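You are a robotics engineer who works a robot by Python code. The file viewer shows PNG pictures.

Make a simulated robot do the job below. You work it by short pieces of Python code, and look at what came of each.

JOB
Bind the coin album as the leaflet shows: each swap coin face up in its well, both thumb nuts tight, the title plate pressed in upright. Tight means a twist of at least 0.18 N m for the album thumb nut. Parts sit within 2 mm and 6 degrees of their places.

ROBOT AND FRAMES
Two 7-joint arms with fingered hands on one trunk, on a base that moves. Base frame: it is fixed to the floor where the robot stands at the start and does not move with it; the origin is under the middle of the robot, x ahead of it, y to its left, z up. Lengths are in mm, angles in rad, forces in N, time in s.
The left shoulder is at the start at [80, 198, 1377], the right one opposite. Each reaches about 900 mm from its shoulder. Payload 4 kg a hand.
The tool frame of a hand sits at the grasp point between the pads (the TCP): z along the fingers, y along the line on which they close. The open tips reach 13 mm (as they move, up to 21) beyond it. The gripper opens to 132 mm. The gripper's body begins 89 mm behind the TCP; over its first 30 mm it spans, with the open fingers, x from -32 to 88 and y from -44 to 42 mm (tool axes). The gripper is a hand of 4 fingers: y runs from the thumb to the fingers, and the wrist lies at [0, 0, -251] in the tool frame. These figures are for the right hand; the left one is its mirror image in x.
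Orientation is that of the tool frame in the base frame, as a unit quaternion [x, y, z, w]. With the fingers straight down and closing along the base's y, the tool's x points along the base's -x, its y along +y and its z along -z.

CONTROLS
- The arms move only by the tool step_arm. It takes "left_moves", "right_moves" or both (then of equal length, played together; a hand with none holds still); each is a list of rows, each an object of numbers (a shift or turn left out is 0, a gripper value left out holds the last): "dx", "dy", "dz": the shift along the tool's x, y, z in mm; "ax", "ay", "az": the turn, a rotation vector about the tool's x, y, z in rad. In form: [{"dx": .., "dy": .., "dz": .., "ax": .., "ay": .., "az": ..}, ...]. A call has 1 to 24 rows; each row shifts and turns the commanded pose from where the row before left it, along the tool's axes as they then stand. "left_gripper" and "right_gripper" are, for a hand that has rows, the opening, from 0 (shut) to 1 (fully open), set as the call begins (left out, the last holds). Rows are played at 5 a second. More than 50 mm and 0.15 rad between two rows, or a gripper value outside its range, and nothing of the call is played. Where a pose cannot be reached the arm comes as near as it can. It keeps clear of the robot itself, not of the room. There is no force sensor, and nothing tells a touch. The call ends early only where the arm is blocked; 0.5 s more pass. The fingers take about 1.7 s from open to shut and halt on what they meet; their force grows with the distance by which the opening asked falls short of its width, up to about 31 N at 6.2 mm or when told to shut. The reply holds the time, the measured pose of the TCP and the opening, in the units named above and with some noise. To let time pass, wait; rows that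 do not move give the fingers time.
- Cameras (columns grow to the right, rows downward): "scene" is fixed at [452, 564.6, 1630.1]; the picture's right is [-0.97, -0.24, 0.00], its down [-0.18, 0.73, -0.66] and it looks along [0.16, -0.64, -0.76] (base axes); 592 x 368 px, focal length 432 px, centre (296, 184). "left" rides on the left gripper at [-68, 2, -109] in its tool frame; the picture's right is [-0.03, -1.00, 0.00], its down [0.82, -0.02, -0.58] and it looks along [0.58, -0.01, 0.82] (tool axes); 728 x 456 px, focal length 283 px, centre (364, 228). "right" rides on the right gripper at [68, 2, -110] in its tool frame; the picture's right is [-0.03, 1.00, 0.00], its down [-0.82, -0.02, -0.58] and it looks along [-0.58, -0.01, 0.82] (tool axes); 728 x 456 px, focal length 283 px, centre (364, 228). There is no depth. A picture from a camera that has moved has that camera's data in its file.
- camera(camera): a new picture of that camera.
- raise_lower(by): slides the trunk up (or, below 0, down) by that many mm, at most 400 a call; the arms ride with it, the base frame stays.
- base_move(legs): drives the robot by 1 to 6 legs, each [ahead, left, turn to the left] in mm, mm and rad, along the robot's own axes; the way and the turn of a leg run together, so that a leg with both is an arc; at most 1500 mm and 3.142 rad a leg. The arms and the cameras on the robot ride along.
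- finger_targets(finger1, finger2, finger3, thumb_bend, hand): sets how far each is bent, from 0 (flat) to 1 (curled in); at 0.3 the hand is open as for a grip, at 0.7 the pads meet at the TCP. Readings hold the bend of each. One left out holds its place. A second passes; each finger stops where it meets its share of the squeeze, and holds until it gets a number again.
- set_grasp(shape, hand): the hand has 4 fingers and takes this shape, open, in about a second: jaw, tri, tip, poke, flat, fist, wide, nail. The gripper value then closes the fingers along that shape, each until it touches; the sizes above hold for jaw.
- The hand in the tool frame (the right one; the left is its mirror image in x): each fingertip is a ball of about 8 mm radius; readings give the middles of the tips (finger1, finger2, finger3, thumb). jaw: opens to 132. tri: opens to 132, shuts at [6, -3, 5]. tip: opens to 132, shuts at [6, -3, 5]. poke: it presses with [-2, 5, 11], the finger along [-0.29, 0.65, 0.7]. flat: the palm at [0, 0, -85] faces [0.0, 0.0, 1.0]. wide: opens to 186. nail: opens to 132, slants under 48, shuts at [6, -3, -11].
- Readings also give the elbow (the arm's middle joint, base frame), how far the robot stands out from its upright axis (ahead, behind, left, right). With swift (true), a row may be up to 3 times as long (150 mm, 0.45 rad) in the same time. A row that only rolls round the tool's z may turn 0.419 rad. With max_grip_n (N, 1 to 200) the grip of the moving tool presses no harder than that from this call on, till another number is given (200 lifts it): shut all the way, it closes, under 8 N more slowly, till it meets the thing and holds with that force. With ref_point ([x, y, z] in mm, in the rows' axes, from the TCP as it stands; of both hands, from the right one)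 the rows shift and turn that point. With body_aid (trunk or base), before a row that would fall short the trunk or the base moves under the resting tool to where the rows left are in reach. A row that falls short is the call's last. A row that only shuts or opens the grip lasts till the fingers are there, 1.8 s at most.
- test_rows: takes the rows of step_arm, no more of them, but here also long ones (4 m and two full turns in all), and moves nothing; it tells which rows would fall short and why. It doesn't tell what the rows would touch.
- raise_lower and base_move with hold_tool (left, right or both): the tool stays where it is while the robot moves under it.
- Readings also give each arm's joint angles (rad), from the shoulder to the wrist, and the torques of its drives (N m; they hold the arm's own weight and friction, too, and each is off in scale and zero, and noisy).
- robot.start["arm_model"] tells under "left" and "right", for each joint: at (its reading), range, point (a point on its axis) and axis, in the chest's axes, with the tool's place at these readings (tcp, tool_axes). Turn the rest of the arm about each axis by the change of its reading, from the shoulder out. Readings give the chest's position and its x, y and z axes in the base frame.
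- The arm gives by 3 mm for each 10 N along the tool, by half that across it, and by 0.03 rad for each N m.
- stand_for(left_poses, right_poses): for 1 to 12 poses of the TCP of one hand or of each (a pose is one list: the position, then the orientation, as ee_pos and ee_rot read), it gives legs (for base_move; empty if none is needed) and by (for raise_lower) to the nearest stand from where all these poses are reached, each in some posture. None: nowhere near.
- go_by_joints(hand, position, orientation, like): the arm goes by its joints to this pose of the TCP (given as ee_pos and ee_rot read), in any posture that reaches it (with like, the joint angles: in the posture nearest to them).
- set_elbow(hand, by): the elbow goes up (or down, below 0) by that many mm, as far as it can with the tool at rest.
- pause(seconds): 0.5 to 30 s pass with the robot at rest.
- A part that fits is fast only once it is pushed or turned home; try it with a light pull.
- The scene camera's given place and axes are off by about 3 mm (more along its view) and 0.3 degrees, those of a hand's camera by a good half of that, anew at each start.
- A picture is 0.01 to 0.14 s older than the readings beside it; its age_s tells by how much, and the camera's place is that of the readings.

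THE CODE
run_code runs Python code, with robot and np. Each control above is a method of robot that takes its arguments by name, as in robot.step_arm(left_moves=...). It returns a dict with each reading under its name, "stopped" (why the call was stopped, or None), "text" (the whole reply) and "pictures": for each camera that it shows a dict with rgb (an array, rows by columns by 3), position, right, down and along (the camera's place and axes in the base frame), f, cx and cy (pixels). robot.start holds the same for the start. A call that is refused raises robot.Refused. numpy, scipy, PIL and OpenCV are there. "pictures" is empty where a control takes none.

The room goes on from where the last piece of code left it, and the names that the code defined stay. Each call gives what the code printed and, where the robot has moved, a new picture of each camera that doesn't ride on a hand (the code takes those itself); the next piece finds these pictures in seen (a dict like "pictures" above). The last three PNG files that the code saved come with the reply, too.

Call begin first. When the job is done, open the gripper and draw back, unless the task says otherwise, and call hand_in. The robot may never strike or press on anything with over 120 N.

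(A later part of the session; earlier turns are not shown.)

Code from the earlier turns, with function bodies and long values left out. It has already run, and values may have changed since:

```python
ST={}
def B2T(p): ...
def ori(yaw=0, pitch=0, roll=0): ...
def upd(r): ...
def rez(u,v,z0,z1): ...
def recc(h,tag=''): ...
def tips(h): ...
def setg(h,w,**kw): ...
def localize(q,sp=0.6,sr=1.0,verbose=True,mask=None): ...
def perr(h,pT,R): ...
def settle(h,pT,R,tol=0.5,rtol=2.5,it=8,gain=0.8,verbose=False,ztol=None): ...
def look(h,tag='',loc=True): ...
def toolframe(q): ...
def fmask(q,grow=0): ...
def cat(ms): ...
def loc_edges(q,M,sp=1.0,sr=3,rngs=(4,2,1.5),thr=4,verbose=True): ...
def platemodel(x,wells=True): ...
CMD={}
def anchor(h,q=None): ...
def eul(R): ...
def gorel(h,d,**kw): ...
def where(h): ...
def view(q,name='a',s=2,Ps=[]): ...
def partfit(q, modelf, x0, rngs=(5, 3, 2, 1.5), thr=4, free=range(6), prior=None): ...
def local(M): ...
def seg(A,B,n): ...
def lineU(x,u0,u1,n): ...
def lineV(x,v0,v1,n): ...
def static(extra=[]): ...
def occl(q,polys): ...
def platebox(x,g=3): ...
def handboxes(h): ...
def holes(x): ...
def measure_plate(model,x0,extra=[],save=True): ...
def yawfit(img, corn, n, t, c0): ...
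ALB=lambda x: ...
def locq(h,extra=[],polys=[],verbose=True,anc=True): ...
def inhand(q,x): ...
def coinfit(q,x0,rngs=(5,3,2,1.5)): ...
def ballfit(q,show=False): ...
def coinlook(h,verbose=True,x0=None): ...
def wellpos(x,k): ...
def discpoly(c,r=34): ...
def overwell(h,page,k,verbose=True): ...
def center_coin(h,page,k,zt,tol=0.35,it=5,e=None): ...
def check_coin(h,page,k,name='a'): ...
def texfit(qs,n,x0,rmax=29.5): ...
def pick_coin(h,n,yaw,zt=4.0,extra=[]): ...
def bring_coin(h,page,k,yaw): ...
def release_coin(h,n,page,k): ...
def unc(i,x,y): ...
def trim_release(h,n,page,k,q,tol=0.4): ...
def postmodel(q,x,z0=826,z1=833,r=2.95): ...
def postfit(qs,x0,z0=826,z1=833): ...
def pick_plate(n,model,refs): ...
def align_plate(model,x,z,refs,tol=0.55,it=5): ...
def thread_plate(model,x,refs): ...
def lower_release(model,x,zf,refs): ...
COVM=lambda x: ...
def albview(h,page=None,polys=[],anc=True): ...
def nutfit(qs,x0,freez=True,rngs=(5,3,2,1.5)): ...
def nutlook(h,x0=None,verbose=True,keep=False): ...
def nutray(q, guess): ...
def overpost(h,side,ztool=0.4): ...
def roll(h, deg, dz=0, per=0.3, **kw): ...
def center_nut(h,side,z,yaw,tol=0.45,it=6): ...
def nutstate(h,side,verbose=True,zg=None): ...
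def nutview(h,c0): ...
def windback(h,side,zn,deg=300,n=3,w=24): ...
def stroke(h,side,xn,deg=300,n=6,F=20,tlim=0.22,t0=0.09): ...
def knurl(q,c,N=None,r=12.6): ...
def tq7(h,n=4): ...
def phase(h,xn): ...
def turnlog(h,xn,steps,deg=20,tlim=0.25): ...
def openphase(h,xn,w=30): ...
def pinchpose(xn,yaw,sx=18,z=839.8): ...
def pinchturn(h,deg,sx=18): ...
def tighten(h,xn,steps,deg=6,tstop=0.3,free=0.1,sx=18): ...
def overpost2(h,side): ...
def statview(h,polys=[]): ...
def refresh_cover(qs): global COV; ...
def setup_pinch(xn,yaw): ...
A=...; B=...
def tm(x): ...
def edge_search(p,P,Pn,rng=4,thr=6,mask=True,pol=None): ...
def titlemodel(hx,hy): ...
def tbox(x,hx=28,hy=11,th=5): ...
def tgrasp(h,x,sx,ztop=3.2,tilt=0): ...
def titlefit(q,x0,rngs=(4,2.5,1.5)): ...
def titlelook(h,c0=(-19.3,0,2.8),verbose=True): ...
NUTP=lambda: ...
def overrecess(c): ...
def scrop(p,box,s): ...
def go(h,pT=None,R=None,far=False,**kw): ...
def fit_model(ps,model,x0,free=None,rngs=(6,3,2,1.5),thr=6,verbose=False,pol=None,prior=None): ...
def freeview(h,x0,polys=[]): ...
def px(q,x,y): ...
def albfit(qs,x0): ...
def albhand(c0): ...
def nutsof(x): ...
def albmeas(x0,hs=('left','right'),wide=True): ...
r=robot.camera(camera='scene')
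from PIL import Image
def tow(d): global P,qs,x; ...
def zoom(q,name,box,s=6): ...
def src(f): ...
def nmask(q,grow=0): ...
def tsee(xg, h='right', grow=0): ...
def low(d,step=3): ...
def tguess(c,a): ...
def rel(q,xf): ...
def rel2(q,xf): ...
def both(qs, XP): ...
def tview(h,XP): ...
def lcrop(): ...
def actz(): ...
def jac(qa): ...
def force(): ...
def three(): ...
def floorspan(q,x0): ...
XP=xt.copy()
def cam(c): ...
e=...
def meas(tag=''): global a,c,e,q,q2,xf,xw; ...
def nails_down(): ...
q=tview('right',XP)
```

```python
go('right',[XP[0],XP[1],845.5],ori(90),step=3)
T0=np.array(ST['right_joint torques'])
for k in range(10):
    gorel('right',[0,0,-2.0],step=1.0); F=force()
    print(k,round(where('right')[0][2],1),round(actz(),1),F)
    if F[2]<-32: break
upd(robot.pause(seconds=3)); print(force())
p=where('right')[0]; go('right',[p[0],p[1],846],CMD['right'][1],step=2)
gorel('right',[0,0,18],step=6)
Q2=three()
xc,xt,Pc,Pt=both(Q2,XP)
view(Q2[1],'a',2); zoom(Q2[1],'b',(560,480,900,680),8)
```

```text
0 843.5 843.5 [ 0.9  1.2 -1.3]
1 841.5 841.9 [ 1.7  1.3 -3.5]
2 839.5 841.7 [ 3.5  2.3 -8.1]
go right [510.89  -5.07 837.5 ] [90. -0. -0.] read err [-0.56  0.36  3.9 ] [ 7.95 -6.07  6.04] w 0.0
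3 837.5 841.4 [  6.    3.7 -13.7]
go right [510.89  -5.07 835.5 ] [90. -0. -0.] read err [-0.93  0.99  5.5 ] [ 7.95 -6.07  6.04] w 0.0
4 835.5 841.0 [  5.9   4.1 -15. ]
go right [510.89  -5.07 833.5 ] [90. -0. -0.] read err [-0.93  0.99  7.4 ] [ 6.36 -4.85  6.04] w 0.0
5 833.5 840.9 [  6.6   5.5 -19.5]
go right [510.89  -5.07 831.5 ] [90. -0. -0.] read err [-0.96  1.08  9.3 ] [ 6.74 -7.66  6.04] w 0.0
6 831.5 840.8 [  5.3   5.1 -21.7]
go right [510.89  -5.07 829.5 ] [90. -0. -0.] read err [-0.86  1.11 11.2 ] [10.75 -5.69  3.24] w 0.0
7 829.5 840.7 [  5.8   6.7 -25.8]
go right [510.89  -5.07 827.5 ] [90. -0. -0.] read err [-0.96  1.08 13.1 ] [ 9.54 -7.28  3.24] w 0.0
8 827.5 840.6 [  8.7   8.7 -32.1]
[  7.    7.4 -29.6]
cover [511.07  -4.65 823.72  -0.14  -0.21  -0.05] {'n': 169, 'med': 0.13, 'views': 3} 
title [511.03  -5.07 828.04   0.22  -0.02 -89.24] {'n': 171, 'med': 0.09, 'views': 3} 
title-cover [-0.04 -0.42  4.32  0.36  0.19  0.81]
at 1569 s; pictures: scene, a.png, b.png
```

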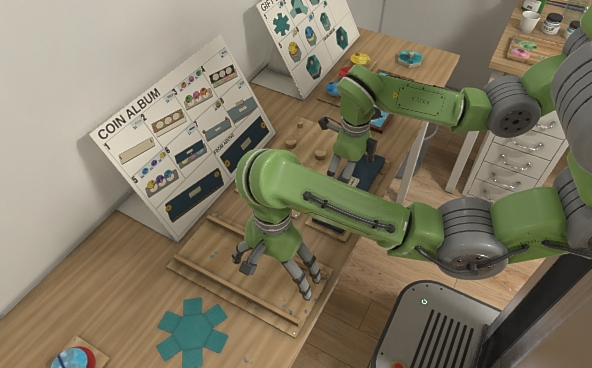

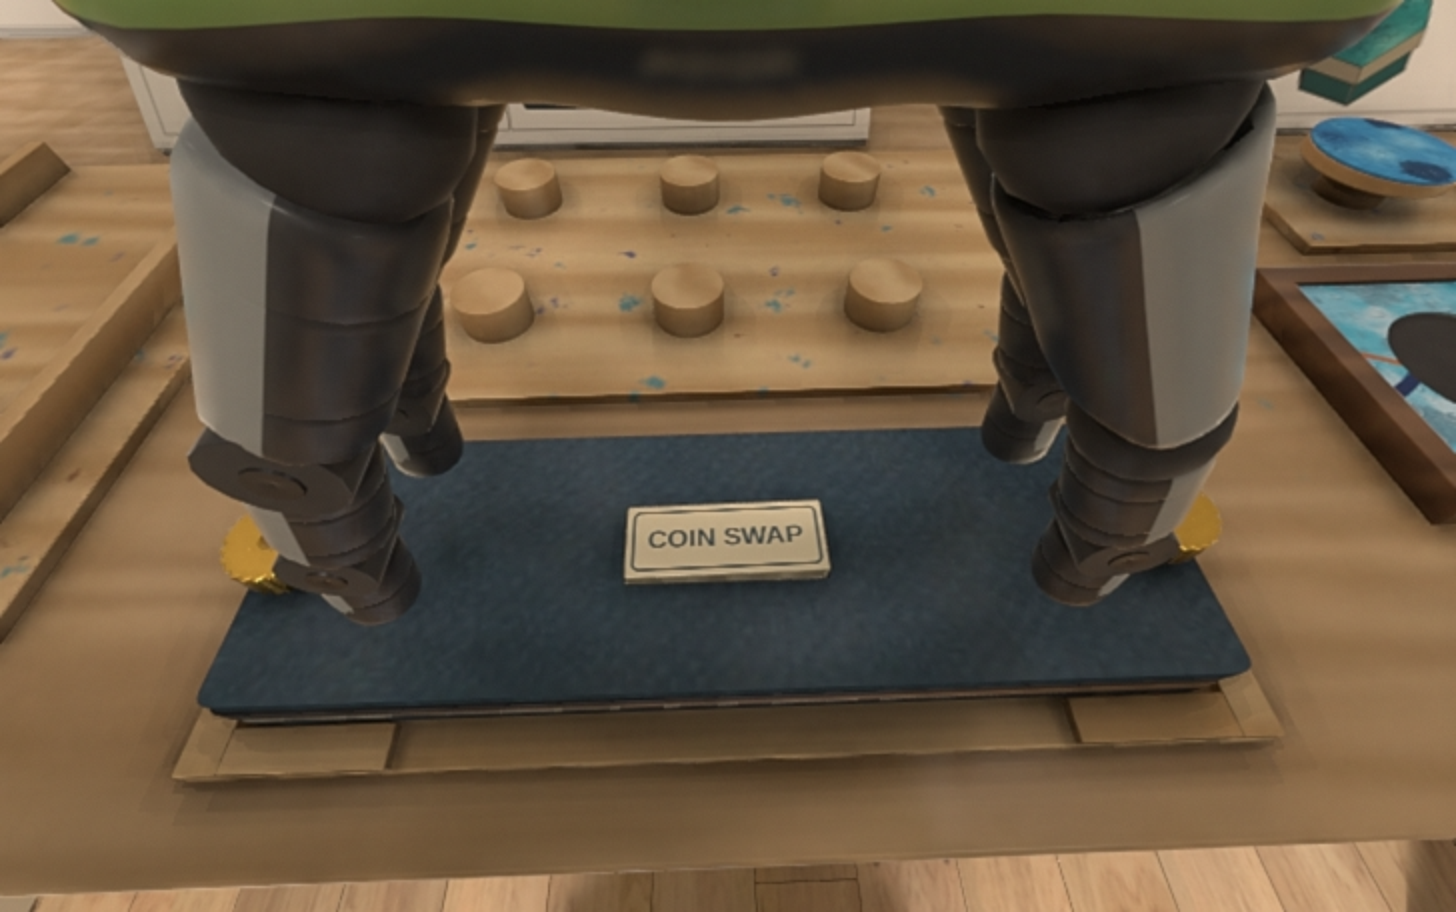

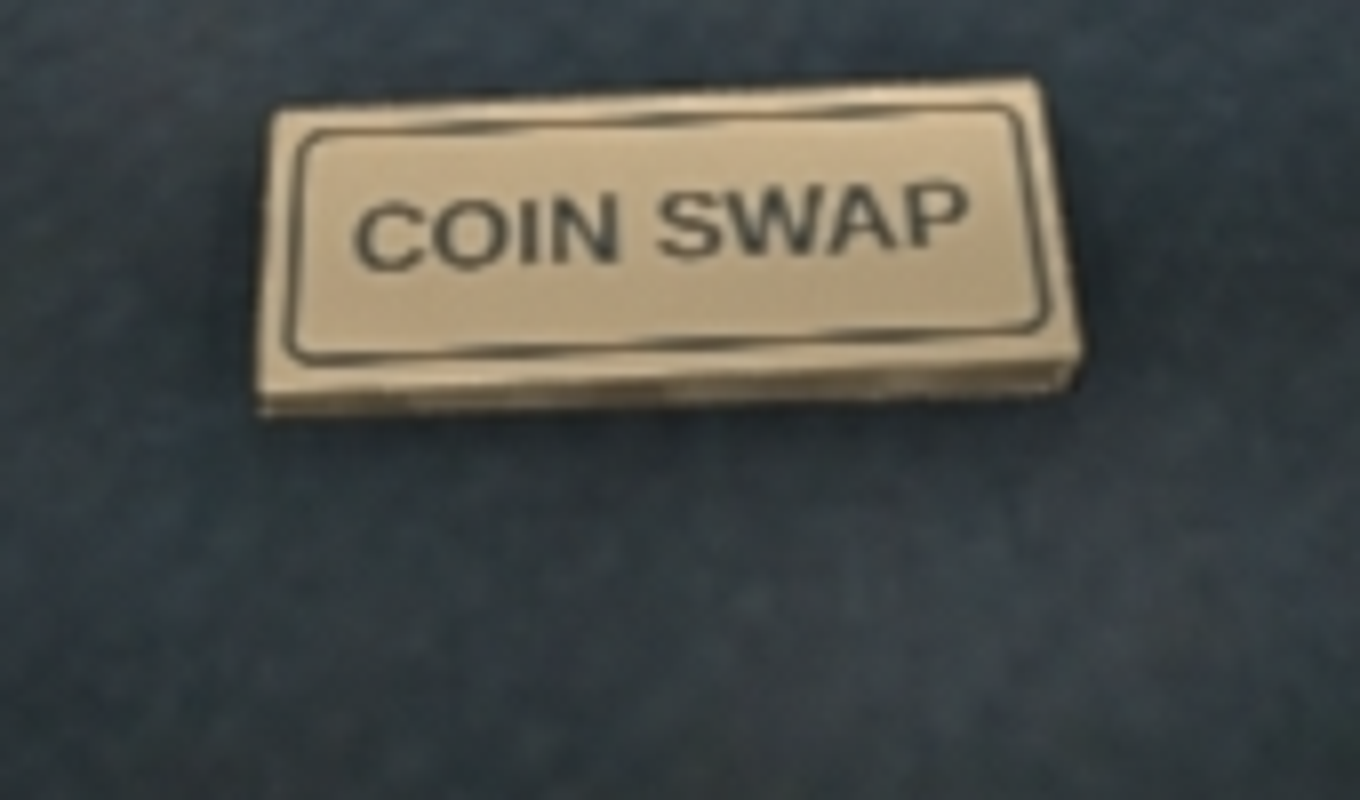

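```python
go('right',[505,-5,930],ori(90),step=20,grip=132)
go('right',[490,-5,960],ori(0),step=20)
qf=recc('right'); view(qf,'a',2)
go('left',[470,330,1050],ori(150),step=30,grip=132)
go('right',[460,-300,1050],ori(0),step=30)
r=robot.camera(camera='scene'); A=robot.start['pictures']['scene']['rgb']; B=r['pictures']['scene']['rgb']
Image.fromarray(np.vstack([A,B])).resize((1184,1472),Image.LANCZOS).save('b.png')
D=np.abs(A.astype(int)-B.astype(int)).sum(2); Image.fromarray(np.clip(D*2,0,255).astype(np.uint8)).resize((1184,736)).save('c.png')
```

```text
>> left hand out of reach, approached as far as the arm can: row 9 (row 9: joint 3, 6 at its end (1 is at the shoulder); short by 12.0 mm and 0.087 rad)
left T [ 474.2  330.2 1036.7] yaw,pitch,roll [144.63, 0.41, -0.31] w 131.2 q [0.415, -0.723, 1.646, 1.15, 1.836, 2.88, -0.771] t 1577.3
Traceback (most recent call last):
  File "code170", line 4, in <module>
    go('left',[470,330,1050],ori(150),step=30,grip=132)
    ~~^^^^^^^^^^^^^^^^^^^^^^^^^^^^^^^^^^^^^^^^^^^^^^^^^
  File "code98", line 8, in go
    return _go(h,pT,R,**kw)
  File "code23", line 18, in go
    else: anchor(h);show(h);raise RuntimeError('move fell short')
                            ^^^^^^^^^^^^^^^^^^^^^^^^^^^^^^^^^^^^^
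RuntimeError: move fell short
at 1577 s; pictures: scene, a.png
```

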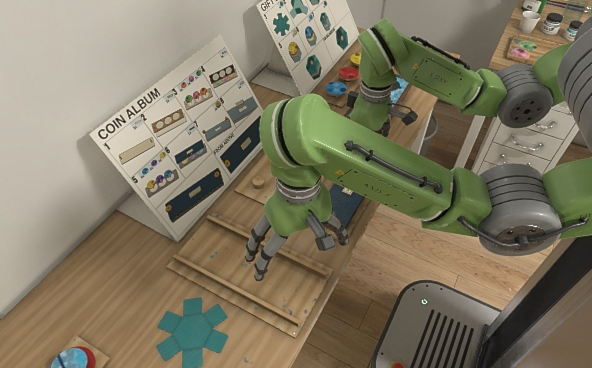

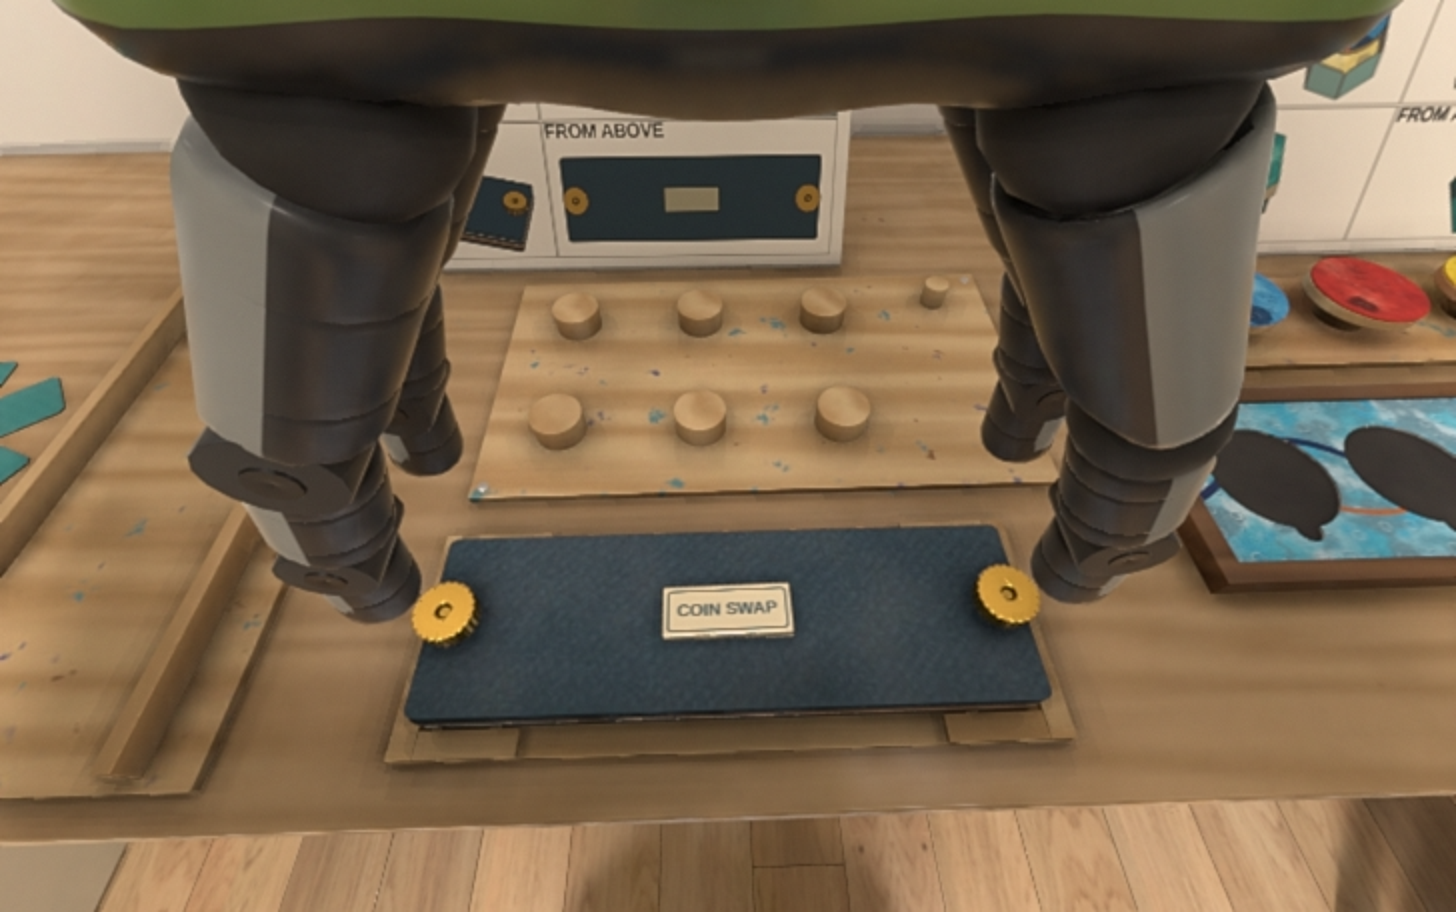

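```python
print(ST['trunk travel left (down, up)'])
r=upd(robot.raise_lower(by=80)); print(r['stopped'])
r=upd(robot.base_move(legs=[[-90,0,0]])); print(r['stopped'],ST['robot x, y, heading'])
r=robot.camera(camera='scene'); A=robot.start['pictures']['scene']['rgb']; B=r['pictures']['scene']['rgb']
Image.fromarray(np.vstack([A,B])).resize((1184,1472),Image.LANCZOS).save('b.png')
D=np.abs(A.astype(int)-B.astype(int)).sum(2); Image.fromarray(np.clip(D*2,0,255).astype(np.uint8)).resize((1184,736)).save('c.png')
Image.fromarray(np.ascontiguousarray(cam('right')['rgb'][::-1,::-1])).resize((1456,912),Image.LANCZOS).save('a.png')
print(ST['left_gripper_width'],ST['right_gripper_width'],B2T(np.array(ST['left_ee_pos'])),B2T(np.array(ST['right_ee_pos'])))
```

```text
[-781.0, 59.0]
  >> right hand out of reach, approached as far as the arm can: row 1
None
None [-3.5, 1.1, -0.271]
131.2 131.5 [ 377.41  329.57 1095.9 ] [ 392.34   -6.19 1022.  ]
at 1580 s; pictures: scene, b.png, c.png, a.png
```

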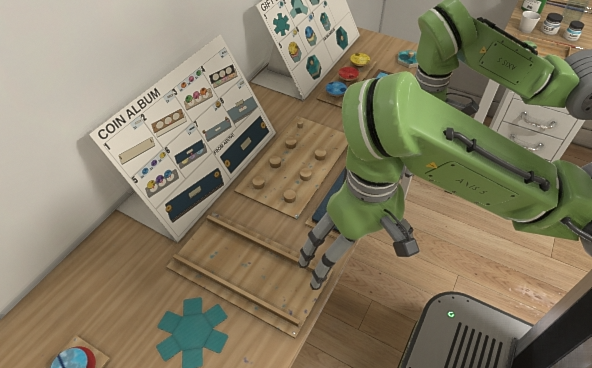

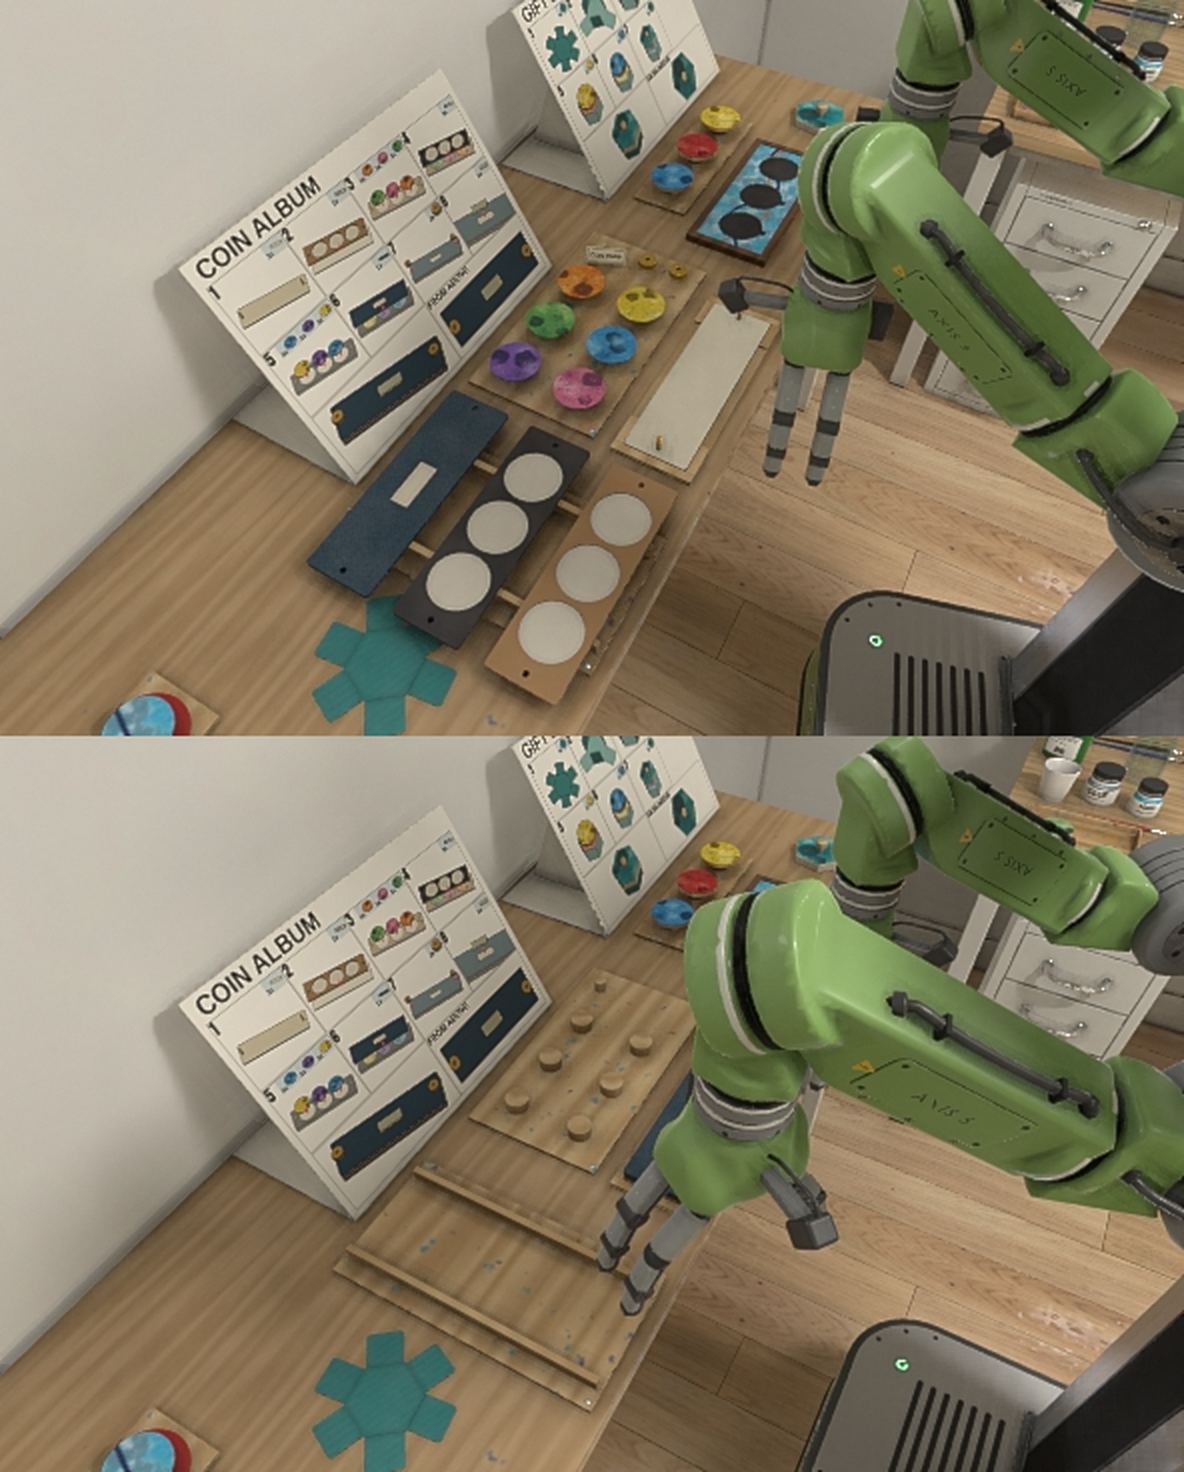

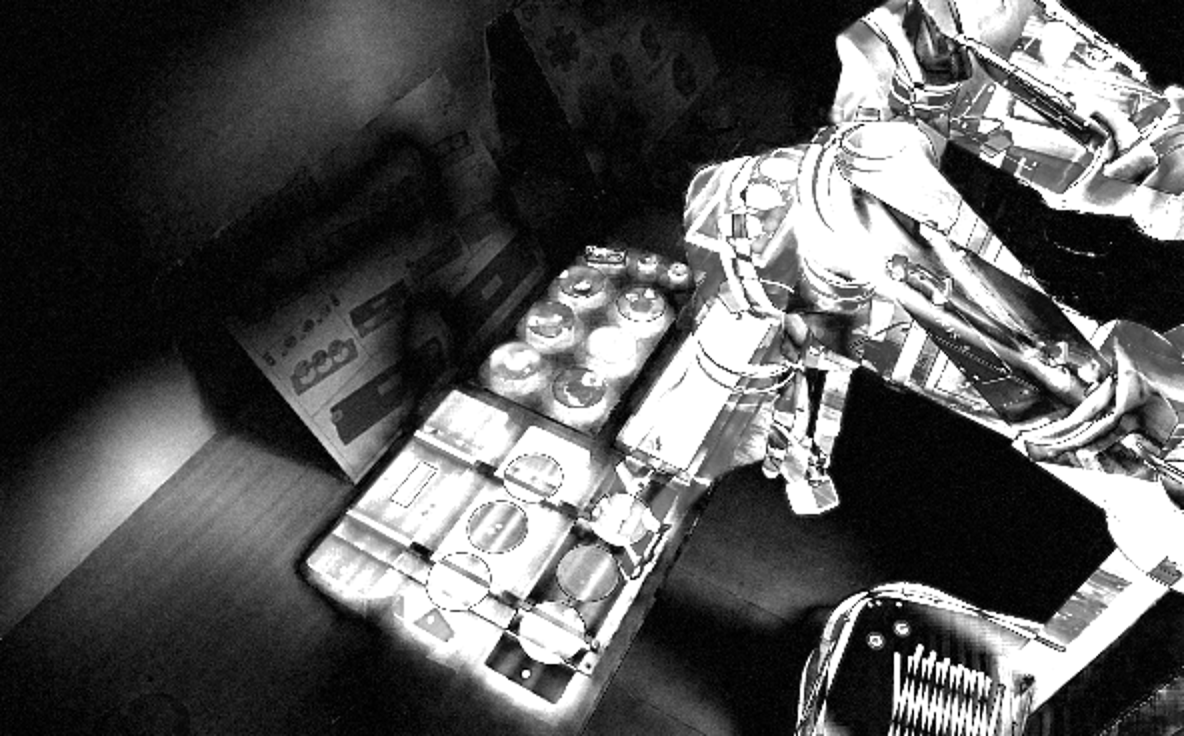

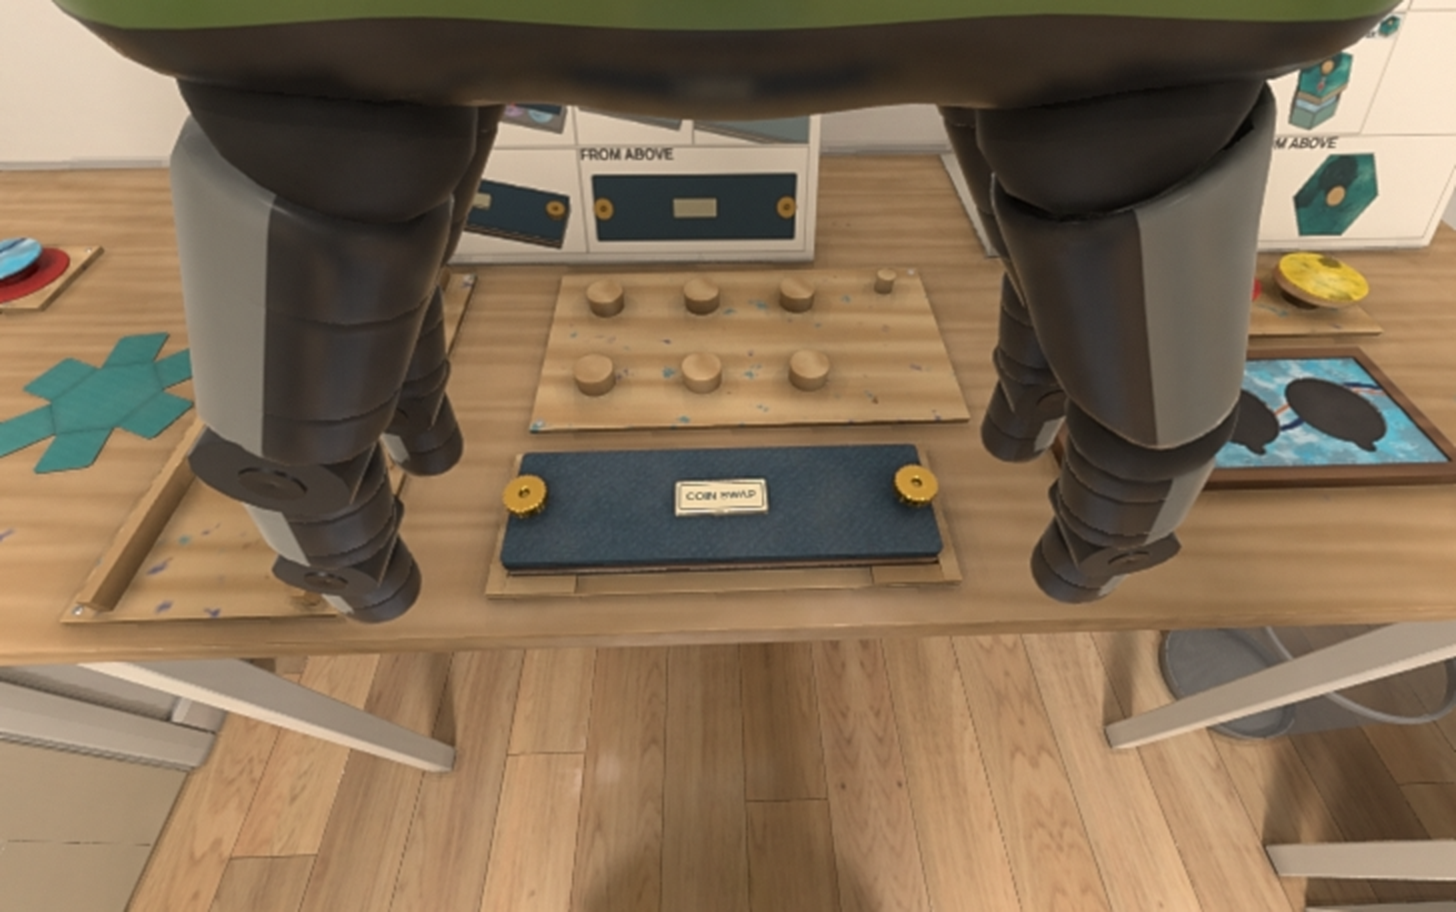

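Request:
hand_in()

```text
Handed in.
```

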